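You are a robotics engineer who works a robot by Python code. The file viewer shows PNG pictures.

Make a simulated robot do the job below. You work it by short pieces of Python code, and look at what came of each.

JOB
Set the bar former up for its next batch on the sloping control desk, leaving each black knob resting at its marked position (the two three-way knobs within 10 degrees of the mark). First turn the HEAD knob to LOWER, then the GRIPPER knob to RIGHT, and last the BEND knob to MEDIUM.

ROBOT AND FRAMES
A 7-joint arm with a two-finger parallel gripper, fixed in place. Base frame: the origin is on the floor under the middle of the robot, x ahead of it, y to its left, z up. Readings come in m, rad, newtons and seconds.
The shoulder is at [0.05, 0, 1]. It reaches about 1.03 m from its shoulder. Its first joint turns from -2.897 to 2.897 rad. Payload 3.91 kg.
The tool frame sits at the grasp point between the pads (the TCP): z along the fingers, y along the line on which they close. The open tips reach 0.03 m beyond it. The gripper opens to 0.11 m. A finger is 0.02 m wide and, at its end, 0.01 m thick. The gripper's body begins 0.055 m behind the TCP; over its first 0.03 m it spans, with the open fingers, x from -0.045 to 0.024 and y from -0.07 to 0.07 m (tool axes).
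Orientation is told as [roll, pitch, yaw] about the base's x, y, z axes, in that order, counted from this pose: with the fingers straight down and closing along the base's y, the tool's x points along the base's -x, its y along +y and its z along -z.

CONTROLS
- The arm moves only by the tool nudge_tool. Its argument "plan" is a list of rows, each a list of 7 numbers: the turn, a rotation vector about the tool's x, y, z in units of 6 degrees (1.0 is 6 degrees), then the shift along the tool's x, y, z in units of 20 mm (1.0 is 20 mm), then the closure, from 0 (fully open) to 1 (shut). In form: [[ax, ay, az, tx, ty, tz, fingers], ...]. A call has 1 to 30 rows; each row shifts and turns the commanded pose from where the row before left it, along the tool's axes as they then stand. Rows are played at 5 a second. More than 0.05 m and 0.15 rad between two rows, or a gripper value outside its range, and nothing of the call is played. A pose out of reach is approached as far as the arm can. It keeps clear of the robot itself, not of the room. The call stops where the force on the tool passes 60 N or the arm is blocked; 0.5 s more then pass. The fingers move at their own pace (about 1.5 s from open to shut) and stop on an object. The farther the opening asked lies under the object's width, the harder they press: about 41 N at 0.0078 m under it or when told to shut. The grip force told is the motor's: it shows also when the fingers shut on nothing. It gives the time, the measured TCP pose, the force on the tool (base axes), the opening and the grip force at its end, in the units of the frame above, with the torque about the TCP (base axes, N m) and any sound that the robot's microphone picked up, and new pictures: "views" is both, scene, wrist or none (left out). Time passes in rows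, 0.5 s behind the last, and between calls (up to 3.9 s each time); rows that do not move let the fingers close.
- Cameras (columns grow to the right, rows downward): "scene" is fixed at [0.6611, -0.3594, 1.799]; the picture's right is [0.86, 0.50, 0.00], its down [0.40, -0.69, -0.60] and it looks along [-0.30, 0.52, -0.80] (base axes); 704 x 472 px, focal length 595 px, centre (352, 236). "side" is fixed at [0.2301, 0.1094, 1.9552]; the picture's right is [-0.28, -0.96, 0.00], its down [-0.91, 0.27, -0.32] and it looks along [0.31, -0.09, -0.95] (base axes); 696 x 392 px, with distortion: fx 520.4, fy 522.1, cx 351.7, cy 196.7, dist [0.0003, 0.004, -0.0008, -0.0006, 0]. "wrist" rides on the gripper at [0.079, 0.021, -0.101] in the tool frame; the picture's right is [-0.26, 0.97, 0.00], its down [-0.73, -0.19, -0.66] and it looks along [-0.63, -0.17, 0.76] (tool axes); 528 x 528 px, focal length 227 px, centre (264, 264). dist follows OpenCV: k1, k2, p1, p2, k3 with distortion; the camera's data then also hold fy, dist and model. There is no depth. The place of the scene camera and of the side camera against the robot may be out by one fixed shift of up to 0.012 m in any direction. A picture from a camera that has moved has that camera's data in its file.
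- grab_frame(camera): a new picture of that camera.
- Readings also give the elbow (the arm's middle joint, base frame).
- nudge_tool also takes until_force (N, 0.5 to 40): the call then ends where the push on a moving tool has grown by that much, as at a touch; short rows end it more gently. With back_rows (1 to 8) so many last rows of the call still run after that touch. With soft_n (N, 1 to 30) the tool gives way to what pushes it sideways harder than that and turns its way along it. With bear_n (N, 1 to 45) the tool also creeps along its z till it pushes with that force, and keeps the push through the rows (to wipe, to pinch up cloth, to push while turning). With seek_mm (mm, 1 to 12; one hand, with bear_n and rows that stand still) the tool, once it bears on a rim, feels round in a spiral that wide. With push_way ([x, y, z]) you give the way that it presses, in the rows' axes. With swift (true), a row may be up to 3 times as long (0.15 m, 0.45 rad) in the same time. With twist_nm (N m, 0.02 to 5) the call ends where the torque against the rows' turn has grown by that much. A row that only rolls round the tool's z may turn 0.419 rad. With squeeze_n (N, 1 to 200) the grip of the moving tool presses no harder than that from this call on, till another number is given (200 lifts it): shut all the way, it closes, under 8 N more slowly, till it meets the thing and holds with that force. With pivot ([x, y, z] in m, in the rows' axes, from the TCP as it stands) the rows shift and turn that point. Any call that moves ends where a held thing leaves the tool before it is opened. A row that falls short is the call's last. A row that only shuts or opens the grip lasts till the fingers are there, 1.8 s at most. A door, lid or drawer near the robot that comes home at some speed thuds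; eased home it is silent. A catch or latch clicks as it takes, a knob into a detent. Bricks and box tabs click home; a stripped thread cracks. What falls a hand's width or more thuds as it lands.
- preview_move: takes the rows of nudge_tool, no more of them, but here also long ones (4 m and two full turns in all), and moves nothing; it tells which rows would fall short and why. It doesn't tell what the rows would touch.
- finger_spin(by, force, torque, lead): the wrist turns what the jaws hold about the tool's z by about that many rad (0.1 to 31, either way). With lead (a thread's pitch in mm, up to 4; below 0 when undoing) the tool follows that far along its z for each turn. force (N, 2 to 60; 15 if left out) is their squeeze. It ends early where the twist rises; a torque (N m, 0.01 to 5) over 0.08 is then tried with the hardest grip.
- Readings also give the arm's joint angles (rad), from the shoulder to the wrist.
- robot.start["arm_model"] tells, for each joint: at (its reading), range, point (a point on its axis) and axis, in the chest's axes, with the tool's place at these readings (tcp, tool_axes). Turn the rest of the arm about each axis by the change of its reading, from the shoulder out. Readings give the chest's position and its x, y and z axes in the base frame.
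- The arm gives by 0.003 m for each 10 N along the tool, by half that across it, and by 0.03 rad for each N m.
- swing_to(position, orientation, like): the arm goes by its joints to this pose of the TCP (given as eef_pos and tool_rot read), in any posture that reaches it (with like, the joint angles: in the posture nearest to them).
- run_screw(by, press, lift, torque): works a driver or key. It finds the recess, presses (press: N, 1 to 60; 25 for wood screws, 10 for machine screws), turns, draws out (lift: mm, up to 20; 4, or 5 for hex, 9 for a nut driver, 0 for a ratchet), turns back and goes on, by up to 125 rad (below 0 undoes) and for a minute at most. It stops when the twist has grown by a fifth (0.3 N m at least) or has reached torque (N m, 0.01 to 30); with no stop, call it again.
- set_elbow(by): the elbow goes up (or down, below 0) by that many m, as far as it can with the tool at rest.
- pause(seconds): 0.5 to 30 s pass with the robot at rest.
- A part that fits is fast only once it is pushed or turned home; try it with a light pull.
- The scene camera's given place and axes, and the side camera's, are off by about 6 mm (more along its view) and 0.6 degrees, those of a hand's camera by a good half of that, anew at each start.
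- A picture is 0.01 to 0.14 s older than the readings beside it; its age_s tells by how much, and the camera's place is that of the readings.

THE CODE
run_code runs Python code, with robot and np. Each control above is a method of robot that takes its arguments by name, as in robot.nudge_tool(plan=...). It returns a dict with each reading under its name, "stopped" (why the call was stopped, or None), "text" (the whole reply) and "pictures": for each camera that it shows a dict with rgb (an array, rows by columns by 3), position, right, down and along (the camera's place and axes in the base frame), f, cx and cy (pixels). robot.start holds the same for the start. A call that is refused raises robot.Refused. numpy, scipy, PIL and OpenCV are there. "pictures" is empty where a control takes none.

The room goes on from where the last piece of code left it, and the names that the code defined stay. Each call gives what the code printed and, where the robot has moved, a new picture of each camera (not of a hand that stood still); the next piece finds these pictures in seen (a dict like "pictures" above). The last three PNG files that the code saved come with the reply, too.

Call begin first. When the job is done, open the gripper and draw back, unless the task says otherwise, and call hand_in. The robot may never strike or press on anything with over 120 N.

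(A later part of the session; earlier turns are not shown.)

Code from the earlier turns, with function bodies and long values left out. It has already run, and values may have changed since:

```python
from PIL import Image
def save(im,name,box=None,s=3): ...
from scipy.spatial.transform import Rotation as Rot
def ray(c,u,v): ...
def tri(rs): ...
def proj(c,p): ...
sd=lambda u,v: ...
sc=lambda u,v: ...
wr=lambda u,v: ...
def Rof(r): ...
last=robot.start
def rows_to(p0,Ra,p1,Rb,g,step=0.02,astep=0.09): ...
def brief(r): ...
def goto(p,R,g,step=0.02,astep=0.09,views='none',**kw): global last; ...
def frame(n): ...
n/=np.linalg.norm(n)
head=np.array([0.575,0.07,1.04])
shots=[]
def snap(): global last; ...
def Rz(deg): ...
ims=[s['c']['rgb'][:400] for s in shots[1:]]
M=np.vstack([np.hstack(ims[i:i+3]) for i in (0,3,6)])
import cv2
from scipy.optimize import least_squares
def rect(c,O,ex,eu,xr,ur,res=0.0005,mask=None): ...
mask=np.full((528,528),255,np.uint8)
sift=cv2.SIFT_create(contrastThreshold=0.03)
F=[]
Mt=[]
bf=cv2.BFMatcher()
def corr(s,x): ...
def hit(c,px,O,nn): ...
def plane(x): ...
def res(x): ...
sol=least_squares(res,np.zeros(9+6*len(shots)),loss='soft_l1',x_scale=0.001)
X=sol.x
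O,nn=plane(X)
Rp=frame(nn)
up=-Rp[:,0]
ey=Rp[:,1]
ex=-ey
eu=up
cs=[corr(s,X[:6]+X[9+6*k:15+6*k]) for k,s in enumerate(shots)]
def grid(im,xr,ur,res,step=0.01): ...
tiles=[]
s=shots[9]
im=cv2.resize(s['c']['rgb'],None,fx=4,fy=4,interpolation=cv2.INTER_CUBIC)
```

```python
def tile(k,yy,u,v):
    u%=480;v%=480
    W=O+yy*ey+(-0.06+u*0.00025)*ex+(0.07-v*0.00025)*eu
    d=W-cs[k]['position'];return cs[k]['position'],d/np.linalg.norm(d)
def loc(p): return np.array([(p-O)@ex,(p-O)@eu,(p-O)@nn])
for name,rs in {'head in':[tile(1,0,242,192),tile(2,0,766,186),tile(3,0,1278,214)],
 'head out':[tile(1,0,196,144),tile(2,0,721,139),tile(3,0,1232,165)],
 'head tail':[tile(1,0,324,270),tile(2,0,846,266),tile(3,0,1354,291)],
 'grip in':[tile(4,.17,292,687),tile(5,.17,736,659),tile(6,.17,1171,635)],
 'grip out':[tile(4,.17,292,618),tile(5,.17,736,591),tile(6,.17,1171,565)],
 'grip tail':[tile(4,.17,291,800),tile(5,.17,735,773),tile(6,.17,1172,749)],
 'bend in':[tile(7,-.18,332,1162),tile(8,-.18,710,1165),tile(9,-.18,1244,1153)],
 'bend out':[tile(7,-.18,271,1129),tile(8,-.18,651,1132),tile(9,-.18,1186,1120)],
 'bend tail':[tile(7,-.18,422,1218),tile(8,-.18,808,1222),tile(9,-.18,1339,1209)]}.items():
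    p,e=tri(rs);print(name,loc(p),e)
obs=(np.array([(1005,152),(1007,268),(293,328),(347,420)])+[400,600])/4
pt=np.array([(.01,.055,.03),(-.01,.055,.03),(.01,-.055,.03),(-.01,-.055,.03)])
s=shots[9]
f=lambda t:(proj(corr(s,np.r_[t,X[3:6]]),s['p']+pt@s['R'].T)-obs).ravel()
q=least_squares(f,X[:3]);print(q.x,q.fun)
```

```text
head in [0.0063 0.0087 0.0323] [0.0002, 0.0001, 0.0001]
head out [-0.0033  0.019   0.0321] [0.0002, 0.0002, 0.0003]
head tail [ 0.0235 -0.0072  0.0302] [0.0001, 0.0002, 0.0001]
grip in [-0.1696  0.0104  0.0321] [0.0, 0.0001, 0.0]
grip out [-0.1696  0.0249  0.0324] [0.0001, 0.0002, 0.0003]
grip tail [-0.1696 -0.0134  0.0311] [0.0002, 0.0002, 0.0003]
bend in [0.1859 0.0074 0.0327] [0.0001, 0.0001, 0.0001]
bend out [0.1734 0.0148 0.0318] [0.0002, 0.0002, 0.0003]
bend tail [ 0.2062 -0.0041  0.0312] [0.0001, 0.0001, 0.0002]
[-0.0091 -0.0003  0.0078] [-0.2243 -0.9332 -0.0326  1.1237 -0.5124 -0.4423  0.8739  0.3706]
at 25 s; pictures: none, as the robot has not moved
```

```python
K={'HEAD':O+0.0103*ex+0.0055*eu,'GRIPPER':O-0.1697*ex+0.0055*eu,'BEND':O+0.1903*ex+0.0053*eu}
print(K)
G=1-0.030/0.11
def settle(p,R,g,**kw):
    global last
    for i in range(2):
        e=np.linalg.norm(np.array(last['eef_pos'])-p);a=np.linalg.norm(Rot.from_matrix(Rof(last).T@R).as_rotvec())
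        if e<0.0006 and a<0.006: break
        goto(p,R,g,**kw)
    print('err tool mm',R.T@(np.array(last['eef_pos'])-p)*1000,'deg',np.degrees(Rot.from_matrix(R.T@Rof(last)).as_rotvec()))
def state(k):
    p=np.array(last['eef_pos'])-K[k];rv=np.degrees(Rot.from_matrix(Rp.T@Rof(last)).as_rotvec())
    Tq=np.array(last['ft_torque']);Fo=np.array(last['contact_force'])
    print(f"{k} off mm {np.round(np.array([p@ex,p@eu,p@nn])*1000,1)} rv {np.round(rv,1)} F(x,u,n) {np.round([Fo@ex,Fo@eu,Fo@nn],1)} Tz {-(Tq@nn):.3f} w {last['grip_width']} gf {last['grip_force']} stop {last['stopped']}",[l for l in last['text'].split('\n') if 'sound' in l.lower() or 'click' in l.lower() or 'heard' in l.lower()])
goto(K['HEAD']+0.11*nn,Rp@Rz(-45),G)
goto(K['HEAD']+0.075*nn,Rp@Rz(-45),G,step=0.008)
settle(K['HEAD']+0.075*nn,Rp@Rz(-45),G)
c=snap();state('HEAD');save(c['rgb'],'a.png',(150,100,400,350),4)
```

```text
{'HEAD': array([0.5718, 0.0597, 1.0583]), 'GRIPPER': array([0.5719, 0.2397, 1.0581]), 'BEND': array([ 0.5715, -0.1203,  1.0584])}
t 27.4 p [0.519  0.0586 1.1553] rot [-0.369 -0.337  0.847] F [-0.6, -0.2, -0.2] T [0.0, 0.01, 0.02] w 0.0302 gf 0.0 stop None
t 28.8 p [0.5382 0.0622 1.1234] rot [-0.356 -0.337  0.846] F [-0.6, 0.5, -0.4] T [-0.01, -0.01, 0.01] w 0.0302 gf 0.1 stop None
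t 29.3 p [0.5369 0.0591 1.1246] rot [-0.356 -0.34   0.843] F [0.3, 1.0, 0.3] T [0.01, -0.01, 0.01] w 0.0302 gf 0.1 stop None
t 29.7 p [0.5368 0.0592 1.1245] rot [-0.364 -0.339  0.855] F [-0.7, 0.4, -1.0] T [0.02, 0.0, -0.01] w 0.0302 gf 0.1 stop None
err tool mm [ 0.3237 -0.5094  0.1029] deg [ 0.0739 -0.2393 -0.3674]
HEAD off mm [ 0.5  0.1 74.8] rv [  0.   -0.2 -45.5] F(x,u,n) [-0.  -0.1 -0. ] Tz 0.018 w 0.0302 gf 0.2 stop None []
at 30 s; pictures: scene, wrist, side, a.png
```

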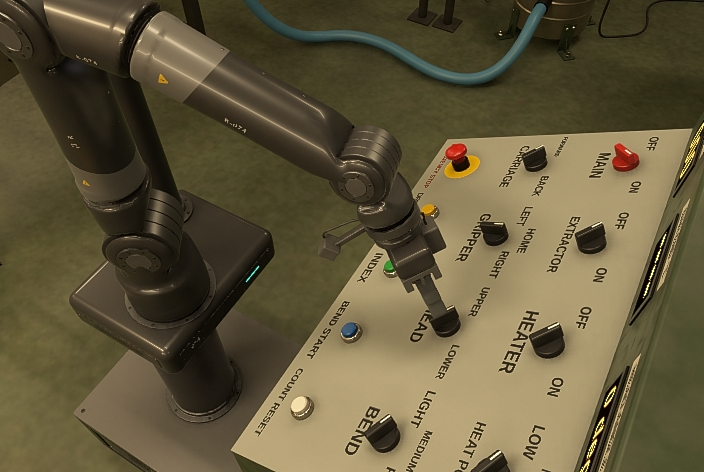

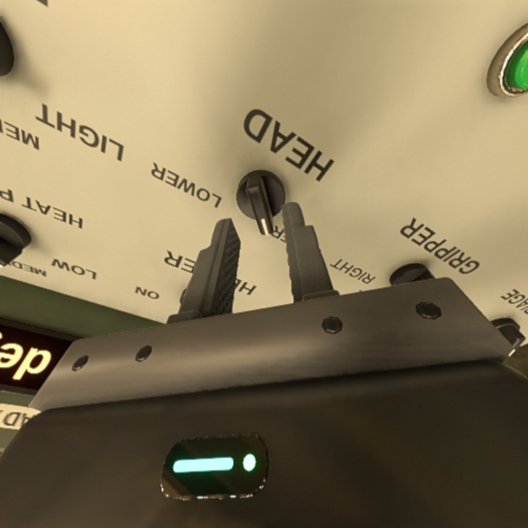

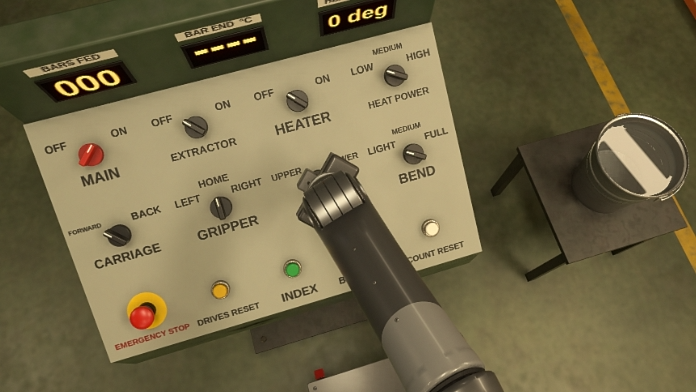

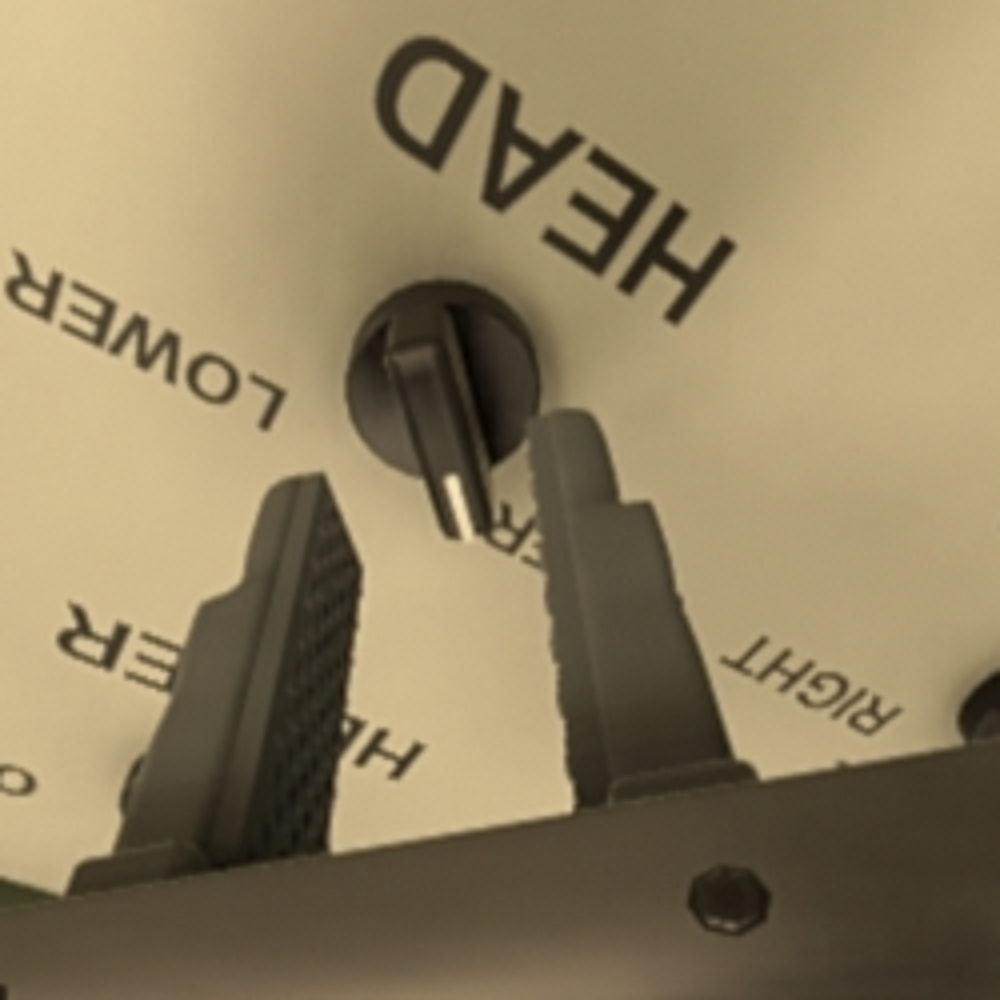

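```python
G=1-0.024/0.11
goto(K['HEAD']+0.052*nn,Rp@Rz(-45),G,step=0.004,until_force=4);state('HEAD')
if not last['stopped']:
    goto(K['HEAD']+0.028*nn,Rp@Rz(-45),G,step=0.001,until_force=3);state('HEAD')
print(last['text'])
ht=(np.array(last['eef_pos'])-K['HEAD'])@nn
goto(K['HEAD']+(ht+0.004)*nn,Rp@Rz(-45),G,step=0.002)
c=snap();state('HEAD');save(c['rgb'],'a.png',(150,100,400,350),4)
```

```text
t 31.8 p [0.5464 0.0601 1.1032] rot [-0.358 -0.335  0.845] F [1.1, 0.4, 0.0] T [0.03, 0.01, 0.01] w 0.0243 gf 0.0 stop None
HEAD off mm [-0.3 -1.4 51.6] rv [ -0.    0.2 -44.9] F(x,u,n) [-0.4  1.  -0.5] Tz 0.005 w 0.0243 gf 0.0 stop None []
t 36.2 p [0.5539 0.0597 1.0907] rot [-0.358 -0.336  0.845] F [-1.0, -0.6, 0.8] T [-0.01, -0.02, 0.02] w 0.0243 gf 0.1 stop stopped in row 19: the force on the tool changed by as much as was asked; the commanded pose now lies on the row's line, as far along as the tool got
HEAD off mm [ 0.  -0.6 37. ] rv [ -0.    0.1 -44.9] F(x,u,n) [ 0.6 -0.5  1.2] Tz -0.022 w 0.0243 gf 0.1 stop stopped in row 19: the force on the tool changed by as much as was asked; the commanded pose now lies on the row's line, as far along as the tool got []
time_s: 36.2
eef_pos: [0.5539, 0.0597, 1.0907]
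tool_rot: [-0.358, -0.336, 0.845]
contact_force: [-1.0, -0.6, 0.8]
ft_torque: [-0.01, -0.02, 0.02]
grip_width: 0.0243
grip_force: 0.1
joint angles: [-0.572, 0.0, -0.428, 2.047, -0.122, 0.618, -0.557]
elbow: [0.0883, 0.0058, 1.4184]
joints allow a turn about the tool's z of: [3.491, -2.443]
chest position: [0.0003, -0.0008, 0.9992]
chest axes: [[1.0, 0.0, 0.0], [0.0, 1.0, 0.0], [0.0, 0.0, 1.0]]
stopped in row 19: the force on the tool changed by as much as was asked; the commanded pose now lies on the row's line, as far along as the tool got
t 36.9 p [0.5538 0.0595 1.0943] rot [-0.36  -0.335  0.847] F [0.2, -1.1, -0.2] T [0.0, 0.0, -0.02] w 0.0243 gf 0.0 stop None
HEAD off mm [ 0.2  0.8 40. ] rv [  0.    0.1 -45. ] F(x,u,n) [ 0.3  0.4 -0.2] Tz -0.009 w 0.0243 gf 0.0 stop None []
at 37 s; pictures: scene, wrist, side, a.png
```

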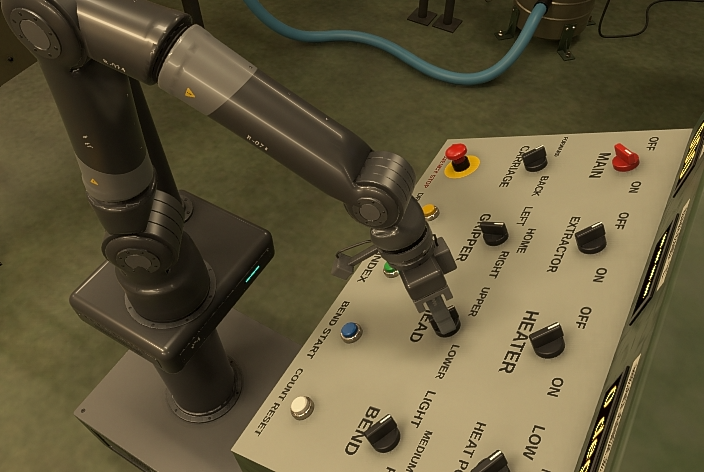

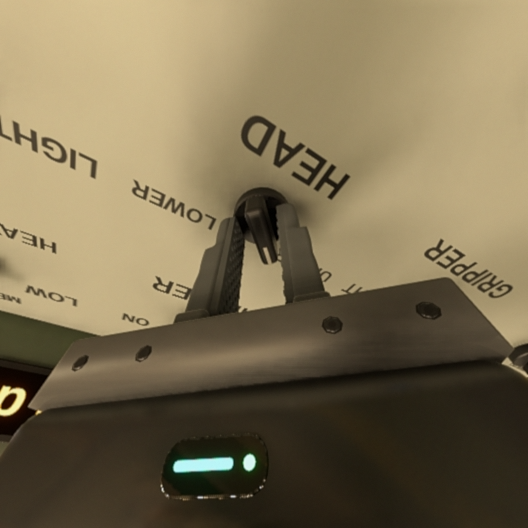

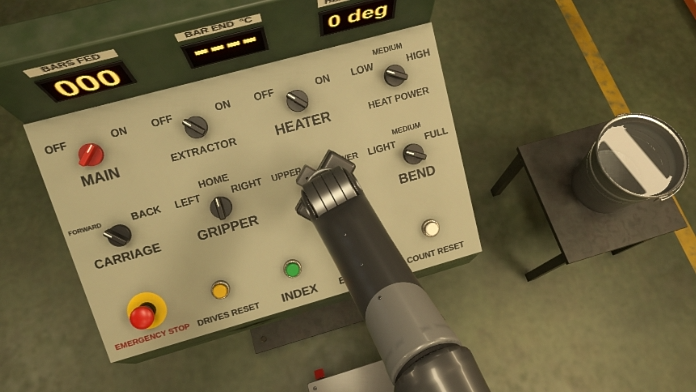

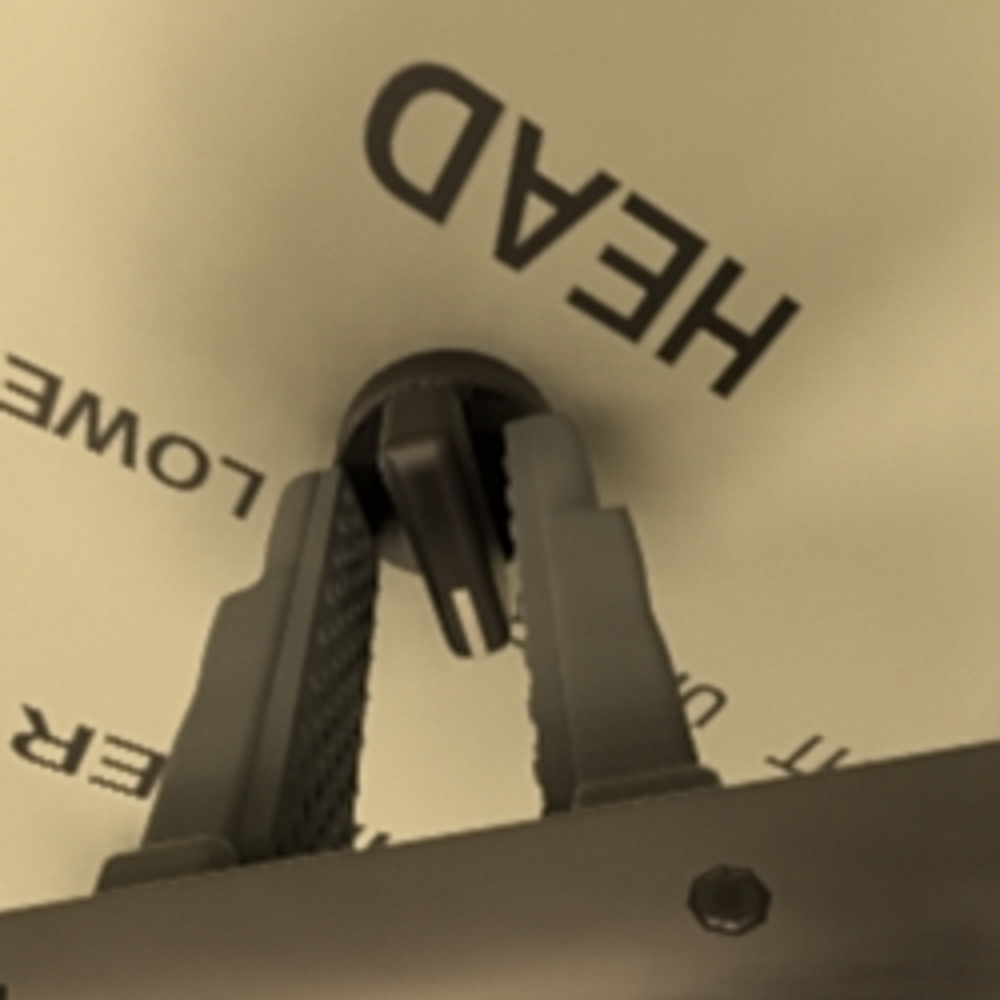

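```python
def ang(): return np.degrees(Rot.from_matrix(Rp.T@Rof(last)).as_rotvec()[2])
def still(g,k=3,**kw):
    global last
    last=robot.nudge_tool(plan=[[0,0,0,0,0,0,g]]*k,**kw);return last
def turn(k,deg,rate=2.5,tw=0.6):
    global last
    N=int(np.ceil(abs(deg)/rate))
    last=robot.nudge_tool(plan=[[0,0,deg/N/6,0,0,0,1]]*N,twist_nm=tw);state(k)
    return last
still(1,5,squeeze_n=25);state('HEAD')
for i in range(3):
    turn('HEAD',10)
    if last['stopped']: break
print(last['text'])
```

```text
HEAD off mm [-0.4  0.3 39.4] rv [ -0.1   0.2 -45. ] F(x,u,n) [-2.4 -3.4  1.3] Tz 0.033 w 0.0109 gf 24.5 stop None []
HEAD off mm [-0.4  0.3 39.4] rv [ -0.    0.1 -35.4] F(x,u,n) [-2.2 -1.   1.2] Tz -0.034 w 0.0109 gf 24.6 stop None []
HEAD off mm [-0.3  0.3 39.4] rv [ -0.1   0.  -25.3] F(x,u,n) [-2.2 -2.3  1.1] Tz 0.015 w 0.0109 gf 24.7 stop None []
HEAD off mm [-0.3  0.3 39.4] rv [ -0.   -0.1 -15.4] F(x,u,n) [-2.8 -2.7  1.5] Tz -0.031 w 0.0109 gf 24.3 stop None []
time_s: 42.6
eef_pos: [0.5536, 0.06, 1.0932]
tool_rot: [-0.141, -0.47, 0.302]
contact_force: [-3.1, 2.8, 0.0]
ft_torque: [-0.01, 0.11, 0.03]
grip_width: 0.0109
grip_force: 24.3
joint angles: [-0.559, -0.007, -0.41, 2.047, -0.124, 0.621, -0.038]
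elbow: [0.0869, 0.0033, 1.4215]
joints allow a turn about the tool's z of: [2.967, -2.967]
chest position: [0.0004, -0.0007, 0.9992]
chest axes: [[1.0, 0.0, -0.0001], [0.0, 1.0, -0.0001], [0.0001, 0.0001, 1.0]]
at 43 s; pictures: scene, wrist, side
```

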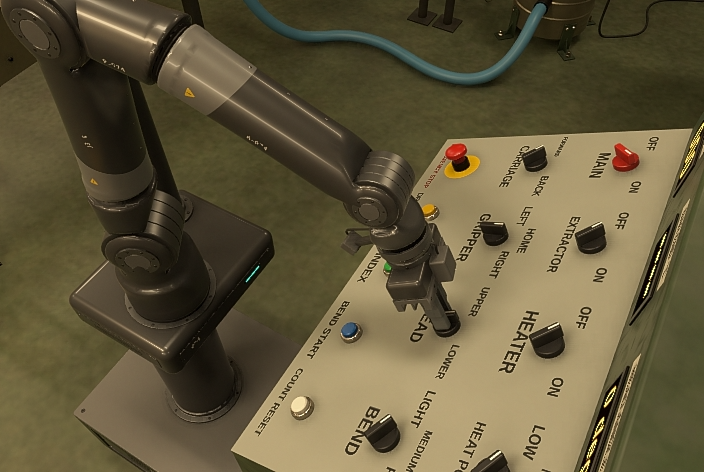

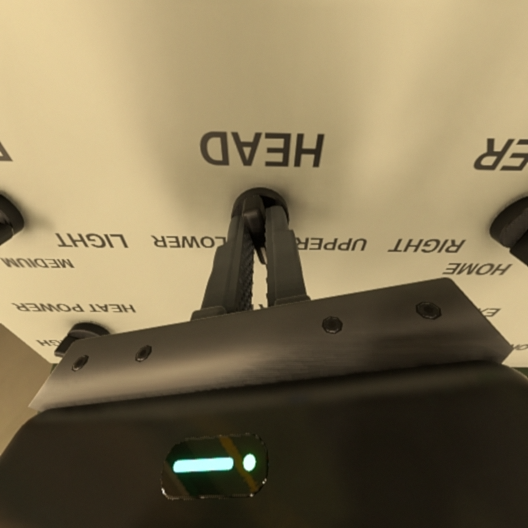

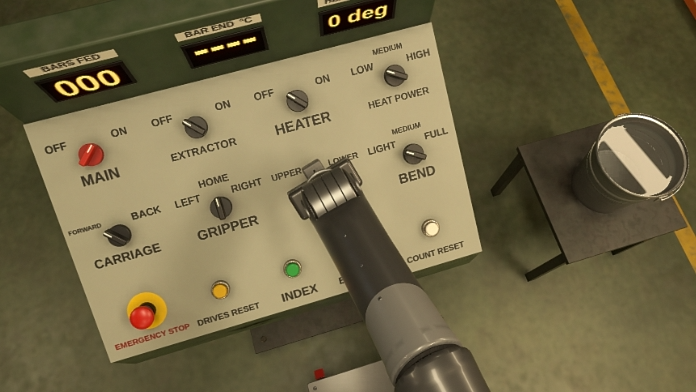

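```python
for tgt in (-5,5,15,25,35,40,45):
    turn('HEAD',tgt-ang(),tw=0.25)
    if last['stopped']: break
print(last['text'])
still(1,4);state('HEAD')
```

```text
HEAD off mm [-0.3  0.3 39.4] rv [-0.1 -0.  -4.7] F(x,u,n) [-2.  -2.2  0.6] Tz -0.050 w 0.0109 gf 24.0 stop None []
HEAD off mm [-0.3  0.3 39.4] rv [-0.2  0.1  4.9] F(x,u,n) [ 0.6 -0.9 -2.2] Tz -0.011 w 0.0109 gf 24.6 stop None []
HEAD off mm [-0.3  0.4 39.4] rv [-0.1  0.2 14.8] F(x,u,n) [ 0.4 -4.3 -3.5] Tz 0.010 w 0.0109 gf 25.1 stop None []
HEAD off mm [-0.2  0.4 39.4] rv [-0.2  0.2 25.3] F(x,u,n) [-1.7 -6.  -3. ] Tz -0.034 w 0.0109 gf 24.4 stop None []
HEAD off mm [-0.2  0.4 39.4] rv [-0.1  0.2 35. ] F(x,u,n) [-1.9 -6.2 -4. ] Tz -0.059 w 0.0109 gf 24.5 stop None []
HEAD off mm [-0.2  0.4 39.4] rv [-0.   0.2 39.9] F(x,u,n) [-1.3 -5.  -1.3] Tz 0.051 w 0.0109 gf 24.7 stop None []
HEAD off mm [-0.1  0.4 39.4] rv [-0.1  0.3 44.8] F(x,u,n) [ 1.6 -3.5 -3.9] Tz 0.033 w 0.0109 gf 24.5 stop None ['heard: click']
time_s: 50.7
eef_pos: [0.5537, 0.0598, 1.0933]
tool_rot: [0.357, -0.335, -0.842]
contact_force: [-1.2, -1.6, -5.1]
ft_torque: [0.09, 0.15, 0.01]
grip_width: 0.0109
grip_force: 24.5
joint angles: [-0.529, -0.007, -0.382, 2.046, -0.117, 0.623, 1.005]
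elbow: [0.0869, 0.0033, 1.4215]
joints allow a turn about the tool's z of: [1.92, -4.014]
chest position: [0.0004, -0.0008, 0.9992]
chest axes: [[1.0, 0.0, -0.0001], [0.0, 1.0, 0.0], [0.0001, 0.0, 1.0]]
heard: click
HEAD off mm [-0.1  0.3 39.5] rv [-0.2  0.1 44.8] F(x,u,n) [-0.  -3.7 -1.7] Tz 0.006 w 0.0109 gf 24.8 stop None []
at 52 s; pictures: scene, wrist, side
```

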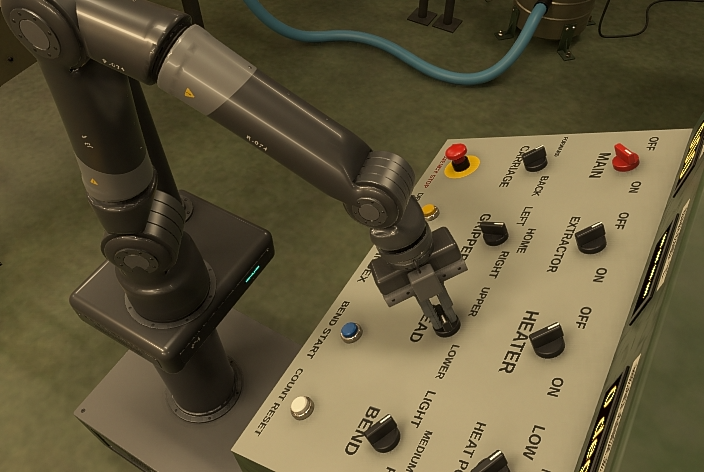

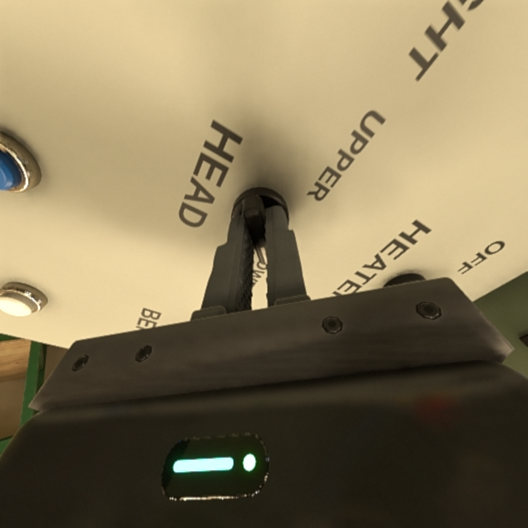

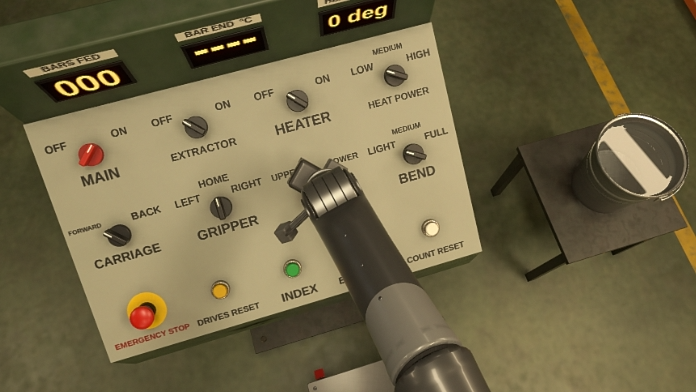

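```python
G=1-0.030/0.11
still(G,5);state('HEAD')
goto(K['HEAD']+0.10*nn,Rp@Rz(45),G,step=0.008);state('HEAD')
def look(k,name='a.png'):
    c=snap();cc=corr(shots[-1],X[:6])
    a=rect(cc,K[k]+0.032*nn,ex,eu,(-0.05,0.05),(-0.05,0.05),0.0002)[0]
    b=rect(cc,K[k],ex,eu,(-0.1,0.1),(-0.1,0.1),0.0004)[0]
    g=a.astype(float).min(2);yy,xx=np.mgrid[:a.shape[0],:a.shape[1]]
    dk=cv2.morphologyEx((g<90).astype(np.uint8),cv2.MORPH_CLOSE,cv2.getStructuringElement(cv2.MORPH_ELLIPSE,(25,25)))
    m=(g>150)&(np.hypot(xx-250,yy-250)<105)&(dk>0)
    if m.sum()>20:
        pts=np.stack([xx[m]-250.,250.-yy[m]],1);mu=pts.mean(0);v=np.linalg.svd(pts-mu,full_matrices=False)[2][0];v*=np.sign(v@mu)
        print(k,'mark bearing',np.degrees(np.arctan2(*mu)),'axis',np.degrees(np.arctan2(*v)),'r mm',np.linalg.norm(mu)*0.2,m.sum())
    for d in (-60,-45,0,45,60):
        s_,c_=np.sin(np.radians(d)),np.cos(np.radians(d))
        cv2.line(a,(int(250+110*s_),int(250-110*c_)),(int(250+160*s_),int(250-160*c_)),(255,0,0),1)
    cv2.drawMarker(a,(250,250),(0,255,255),cv2.MARKER_CROSS,10,1)
    Image.fromarray(np.hstack([a[:500,:500],b[:500,:500]])).save(name)
look('HEAD')
```

```text
HEAD off mm [ 0.7  0.3 42.3] rv [-0.2  0.1 44.8] F(x,u,n) [0.  0.6 0. ] Tz 0.008 w 0.0298 gf 0.0 stop None []
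t 55.2 p [0.5265 0.0591 1.1463] rot [ 0.358 -0.337 -0.853] F [0.6, -0.8, 0.0] T [-0.01, -0.01, -0.02] w 0.0298 gf 0.0 stop None
HEAD off mm [ 0.7  1.3 99. ] rv [ 0.1  0.1 45.3] F(x,u,n) [ 0.8  0.5 -0.3] Tz 0.013 w 0.0298 gf 0.0 stop None []
HEAD mark bearing 51.91210618744184 axis 44.8864300562534 r mm 11.415647022556854 753
at 56 s; pictures: scene, wrist, side, a.png
```

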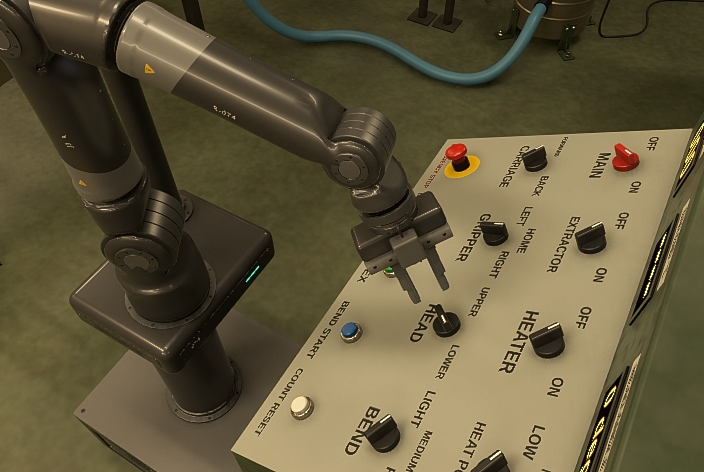

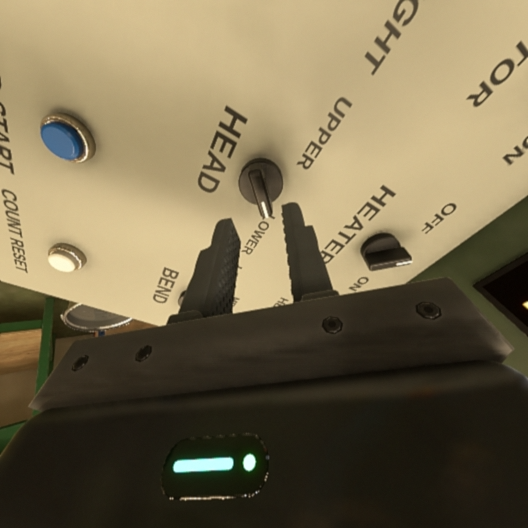

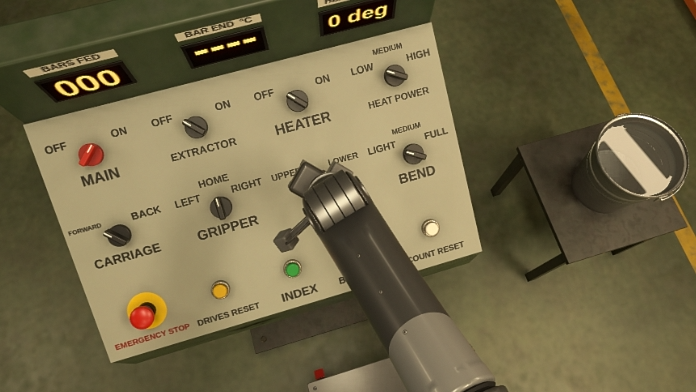

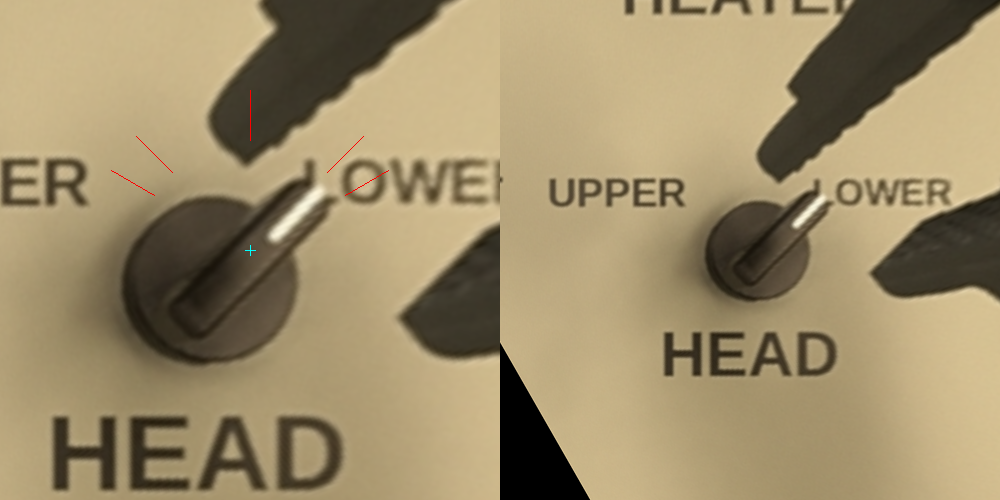

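```python
k='GRIPPER'
goto(K[k]+0.10*nn,Rp,G)
goto(K[k]+0.075*nn,Rp,G,step=0.008);settle(K[k]+0.075*nn,Rp,G)
look(k,'a.png')
goto(K[k]+0.043*nn,Rp,G,step=0.003,until_force=4);state(k)
if not last['stopped']: settle(K[k]+0.042*nn,Rp,G)
c=snap();state(k);save(c['rgb'],'b.png',(150,100,400,350),3)
```

```text
t 58.1 p [0.5239 0.2393 1.144 ] rot [-0.007 -0.493  0.005] F [0.2, -0.7, -0.9] T [0.01, 0.0, 0.0] w 0.0298 gf 0.1 stop None
t 59.3 p [0.5368 0.2404 1.1255] rot [ 0.003 -0.489 -0.001] F [-0.6, 0.2, 0.3] T [0.01, 0.02, -0.01] w 0.0298 gf 0.1 stop None
t 59.8 p [0.5369 0.2404 1.1235] rot [ 0.003 -0.489 -0.001] F [0.6, -0.2, 0.7] T [-0.02, 0.0, 0.03] w 0.0298 gf 0.0 stop None
t 60.7 p [0.5374 0.2399 1.1252] rot [-0.01  -0.484  0.006] F [-0.1, 0.6, -0.3] T [0.01, -0.01, 0.0] w 0.0298 gf 0.0 stop None
err tool mm [-0.9896  0.1104 -0.4488] deg [ 0.3442  0.2468 -0.3053]
GRIPPER mark bearing 4.014417480020545 axis 1.4316209899406231 r mm 13.901146045025422 716
t 63.8 p [0.552  0.2407 1.0941] rot [ 0.002 -0.493 -0.005] F [-0.4, 0.3, -0.2] T [0.0, -0.01, 0.0] w 0.0298 gf 0.1 stop None
GRIPPER off mm [-1.  -0.7 41.1] rv [-0.  -0.3  0.3] F(x,u,n) [-0.3 -0.4  0. ] Tz 0.000 w 0.0298 gf 0.1 stop None []
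t 64.3 p [0.5513 0.2385 1.0959] rot [-0.003 -0.486 -0.003] F [-0.4, 1.3, -0.5] T [0.02, 0.02, -0.01] w 0.0298 gf 0.2 stop None
t 64.8 p [0.5521 0.24   1.0953] rot [-0.002 -0.485  0.003] F [0.6, 0.3, 0.3] T [-0.02, 0.01, -0.01] w 0.0298 gf 0.1 stop None
err tool mm [ 0.0565  0.25   -0.1472] deg [-0.034   0.191  -0.1522]
GRIPPER off mm [-0.2 -0.1 42.1] rv [-0.1  0.2 -0.3] F(x,u,n) [0.4 0.2 0.4] Tz 0.027 w 0.0298 gf 0.1 stop None []
at 65 s; pictures: scene, wrist, side, a.png, b.png
```

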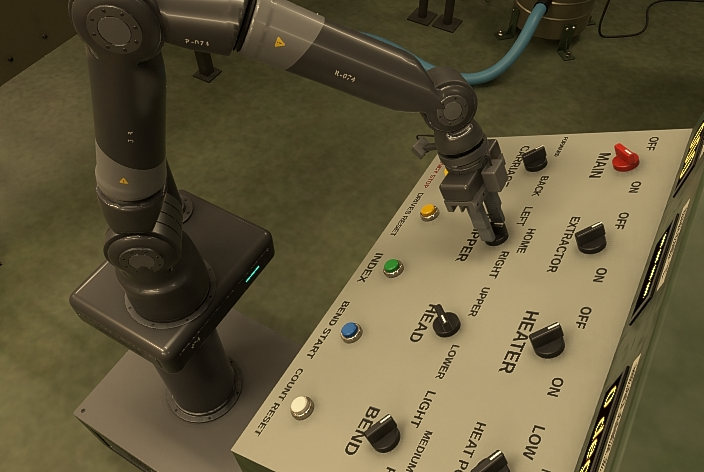

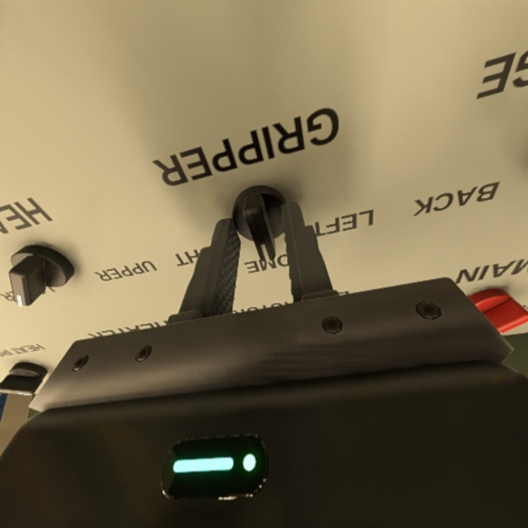

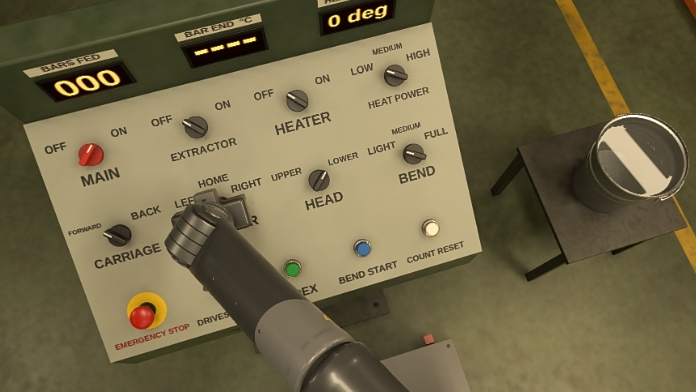

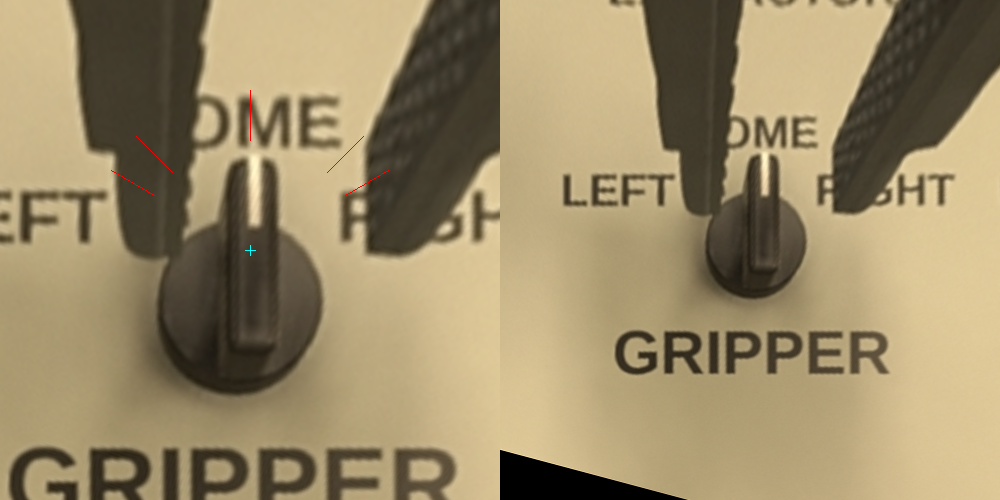

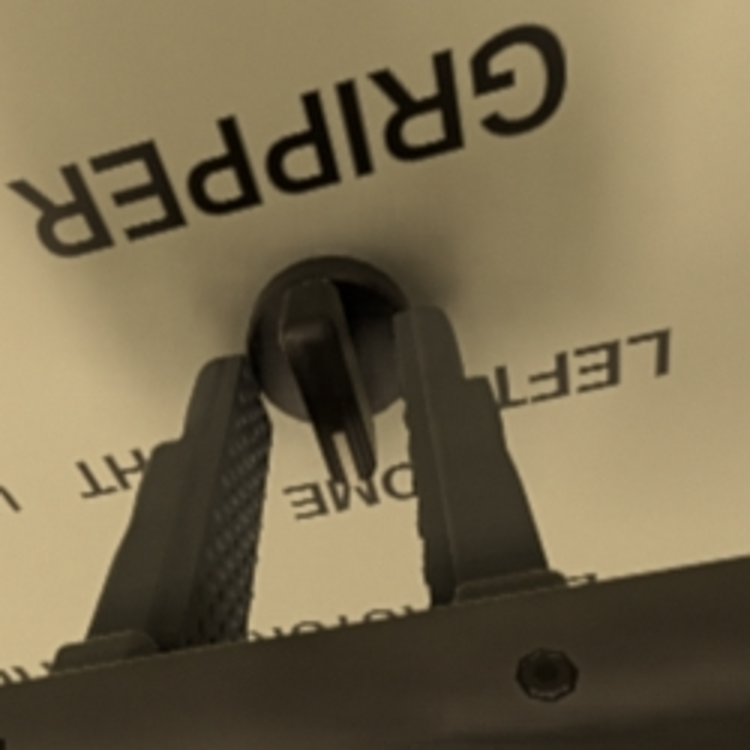

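```python
still(1,5,squeeze_n=25);state(k)
for tgt in (10,20,30,36,41,45,50,55,60):
    turn(k,tgt-ang(),tw=0.25)
    if last['stopped'] or ('click' in last['text'] and tgt>30) or abs(np.array(last['ft_torque'])@nn)>0.2: break
still(1,4);state(k)
```

```text
GRIPPER off mm [-0.5  0.1 42. ] rv [-0.1  0.2 -0.2] F(x,u,n) [1.  0.5 1.2] Tz -0.014 w 0.0109 gf 24.6 stop None []
GRIPPER off mm [-0.4 -0.  42. ] rv [-0.   0.1 10.1] F(x,u,n) [ 0.4 -3.8  1.9] Tz -0.040 w 0.0109 gf 23.9 stop None []
GRIPPER off mm [-0.4  0.1 42. ] rv [-0.1  0.2 19.8] F(x,u,n) [ 2.3 -4.8  2.3] Tz -0.021 w 0.0109 gf 24.2 stop None []
GRIPPER off mm [-0.3 -0.  42. ] rv [-0.1  0.3 30. ] F(x,u,n) [ 2.2 -3.   2. ] Tz -0.036 w 0.0109 gf 24.6 stop None []
GRIPPER off mm [-0.3 -0.  42. ] rv [-0.1  0.3 36.2] F(x,u,n) [ 1.9 -4.8  2.2] Tz -0.027 w 0.0109 gf 24.7 stop None []
GRIPPER off mm [-0.2 -0.  42. ] rv [-0.2  0.3 41. ] F(x,u,n) [ 2.1 -4.5  2.6] Tz -0.017 w 0.0109 gf 24.8 stop None []
GRIPPER off mm [-0.2 -0.  42. ] rv [-0.1  0.3 44.8] F(x,u,n) [ 2.3 -3.9  2.6] Tz -0.037 w 0.0109 gf 24.8 stop None []
GRIPPER off mm [-0.2 -0.  42. ] rv [-0.1  0.1 50. ] F(x,u,n) [ 0.5 -1.6  0. ] Tz 0.039 w 0.0109 gf 25.1 stop None []
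GRIPPER off mm [-0.2 -0.1 42.1] rv [-0.2  0.3 54.8] F(x,u,n) [ 2.7 -4.7  1.5] Tz 0.021 w 0.0109 gf 24.6 stop None []
GRIPPER off mm [-0.2 -0.1 42.1] rv [-0.1  0.3 60.1] F(x,u,n) [ 1.6 -4.   3.3] Tz -0.331 w 0.0109 gf 24.2 stop None ['heard: click']
GRIPPER off mm [-0.1 -0.1 42.1] rv [-0.2  0.3 60.1] F(x,u,n) [ 1.1 -4.1  1.7] Tz -0.178 w 0.0109 gf 24.1 stop None []
at 78 s; pictures: scene, wrist, side
```

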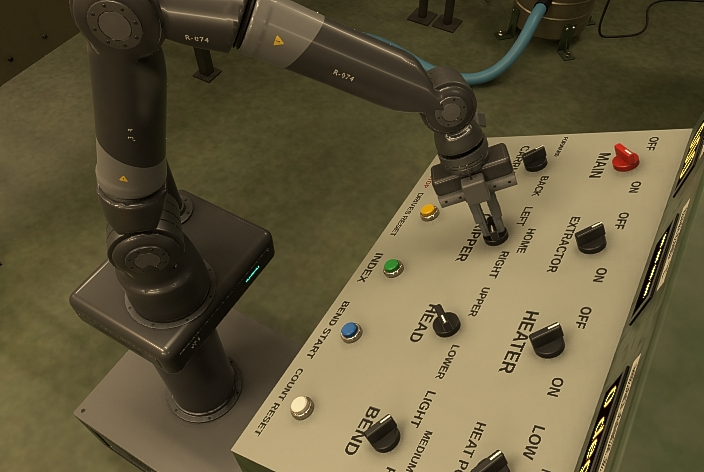

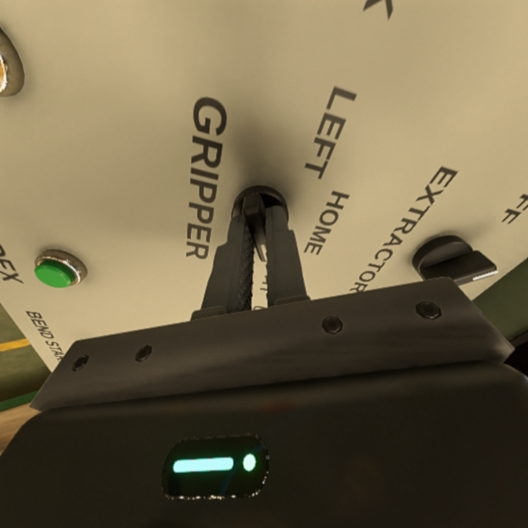

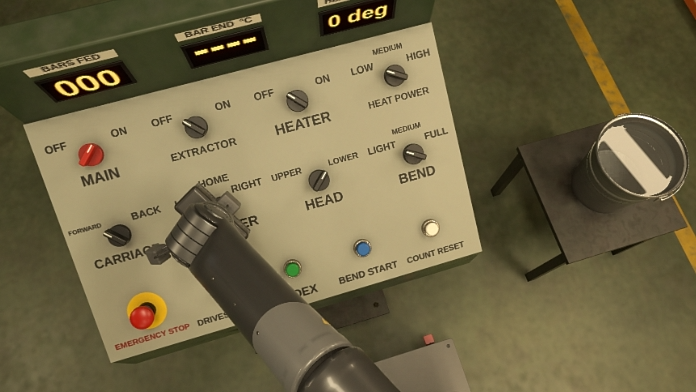

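```python
still(G,5);state(k)
goto(K[k]+0.10*nn,Rp@Rz(60),G,step=0.008);state(k)
look(k)
```

```text
GRIPPER off mm [-0.2 -0.2 41.7] rv [-0.2  0.3 60.1] F(x,u,n) [ 0.5 -0.3  0.3] Tz -0.008 w 0.03 gf 0.1 stop None []
t 82.6 p [0.5248 0.2417 1.1473] rot [ 0.435 -0.243 -1.099] F [-0.5, -1.3, 0.0] T [0.01, 0.0, -0.02] w 0.03 gf 0.0 stop None
GRIPPER off mm [ -1.9   0.2 100.9] rv [-0.1 -0.4 59.8] F(x,u,n) [ 1.3 -0.4  0.2] Tz 0.022 w 0.03 gf 0.0 stop None []
GRIPPER mark bearing 68.0291174471006 axis 57.925002609764256 r mm 12.78403881239387 716
at 83 s; pictures: scene, wrist, side, a.png
```

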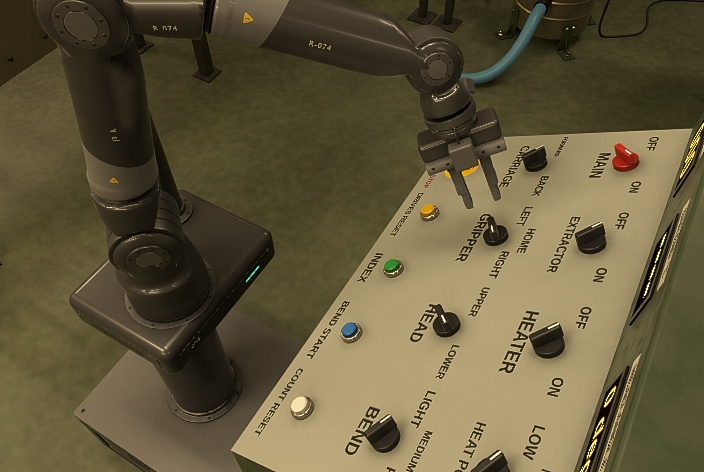

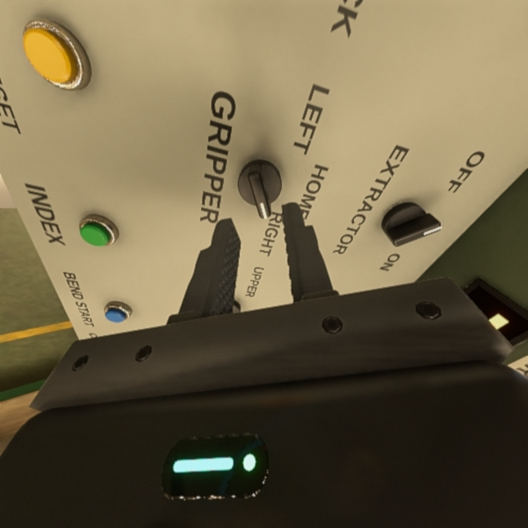

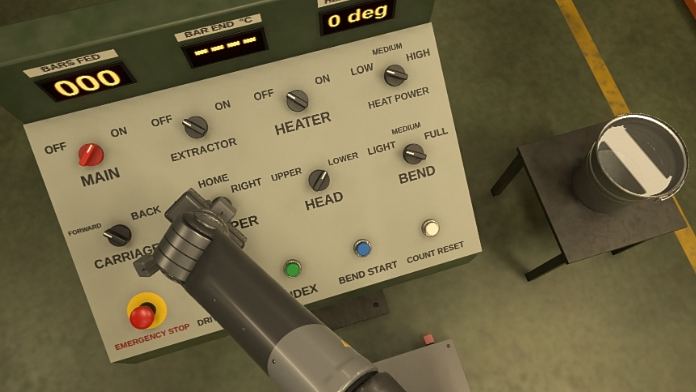

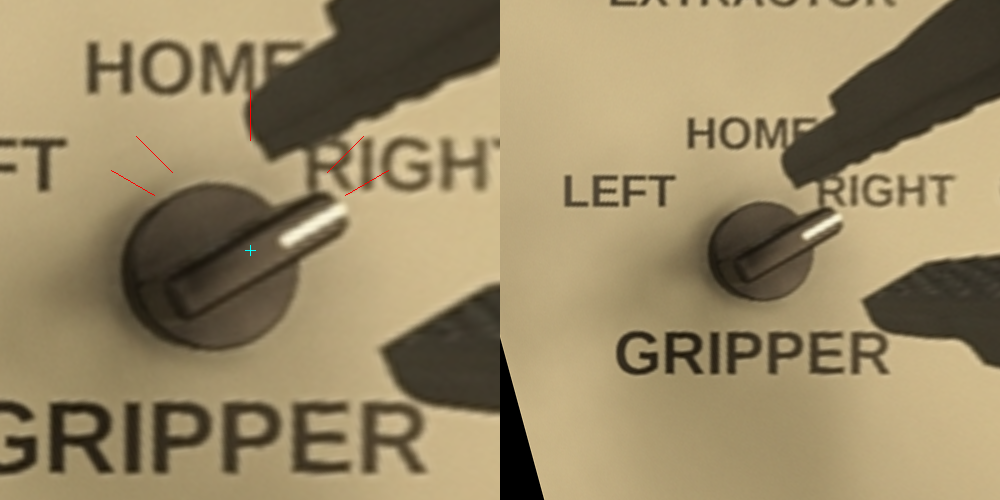

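```python
k='BEND'
goto(K['HEAD']+0.12*nn,Rp,G)
goto(K[k]+0.10*nn,Rp@Rz(-60),G)
goto(K[k]+0.075*nn,Rp@Rz(-60),G,step=0.008);settle(K[k]+0.075*nn,Rp@Rz(-60),G)
look(k,'a.png')
goto(K[k]+0.043*nn,Rp@Rz(-60),G,step=0.003,until_force=4);state(k)
if not last['stopped']: settle(K[k]+0.042*nn,Rp@Rz(-60),G)
c=snap();state(k);save(c['rgb'],'b.png',(150,100,400,350),3)
```

```text
t 85.9 p [0.517  0.0584 1.1627] rot [ 0.007 -0.485 -0.004] F [0.2, -0.5, -0.3] T [0.0, -0.02, -0.01] w 0.03 gf 0.1 stop None
t 88.8 p [ 0.522  -0.1207  1.1511] rot [-0.441 -0.232  1.1  ] F [-0.8, -0.6, -0.6] T [0.04, -0.02, 0.01] w 0.03 gf 0.0 stop None
t 89.9 p [ 0.5374 -0.1201  1.1222] rot [-0.433 -0.236  1.095] F [0.8, -0.1, 0.4] T [0.01, -0.02, -0.01] w 0.03 gf 0.0 stop None
t 90.5 p [ 0.5373 -0.1201  1.1258] rot [-0.433 -0.237  1.097] F [0.6, -0.4, -0.1] T [0.03, 0.01, 0.01] w 0.03 gf 0.0 stop None
t 91.1 p [ 0.536  -0.1193  1.124 ] rot [-0.428 -0.229  1.106] F [-0.3, -0.1, -0.6] T [0.01, 0.03, 0.03] w 0.03 gf 0.1 stop None
err tool mm [-0.4841  0.9836  0.3814] deg [-0.3062  0.1905 -0.5262]
BEND mark bearing -60.08267531765222 axis -59.652645938709306 r mm 12.38088578067701 711
t 94.3 p [ 0.5503 -0.1218  1.0949] rot [-0.426 -0.236  1.096] F [-0.1, 0.0, -0.4] T [-0.02, 0.01, 0.0] w 0.03 gf 0.0 stop None
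BEND off mm [ 1.6 -1.6 42.2] rv [ -0.2   0.2 -59.9] F(x,u,n) [-0.  -0.3 -0.3] Tz -0.009 w 0.03 gf 0.0 stop None []
t 94.7 p [ 0.5516 -0.1184  1.0969] rot [-0.437 -0.237  1.101] F [-0.6, -0.4, 0.1] T [-0.02, -0.01, 0.01] w 0.03 gf 0.0 stop None
t 95.4 p [ 0.552  -0.1219  1.0964] rot [-0.43  -0.237  1.097] F [-0.4, -0.1, 0.0] T [-0.03, -0.03, -0.07] w 0.03 gf 0.1 stop None
err tool mm [ 1.1441 -1.3202 -0.735 ] deg [-0.0724 -0.017   0.1208]
BEND off mm [ 1.9  0.6 42.6] rv [ -0.   -0.  -59.9] F(x,u,n) [ 0.1 -0.2 -0.6] Tz -0.022 w 0.03 gf 0.0 stop None []
at 96 s; pictures: scene, wrist, side, a.png, b.png
```

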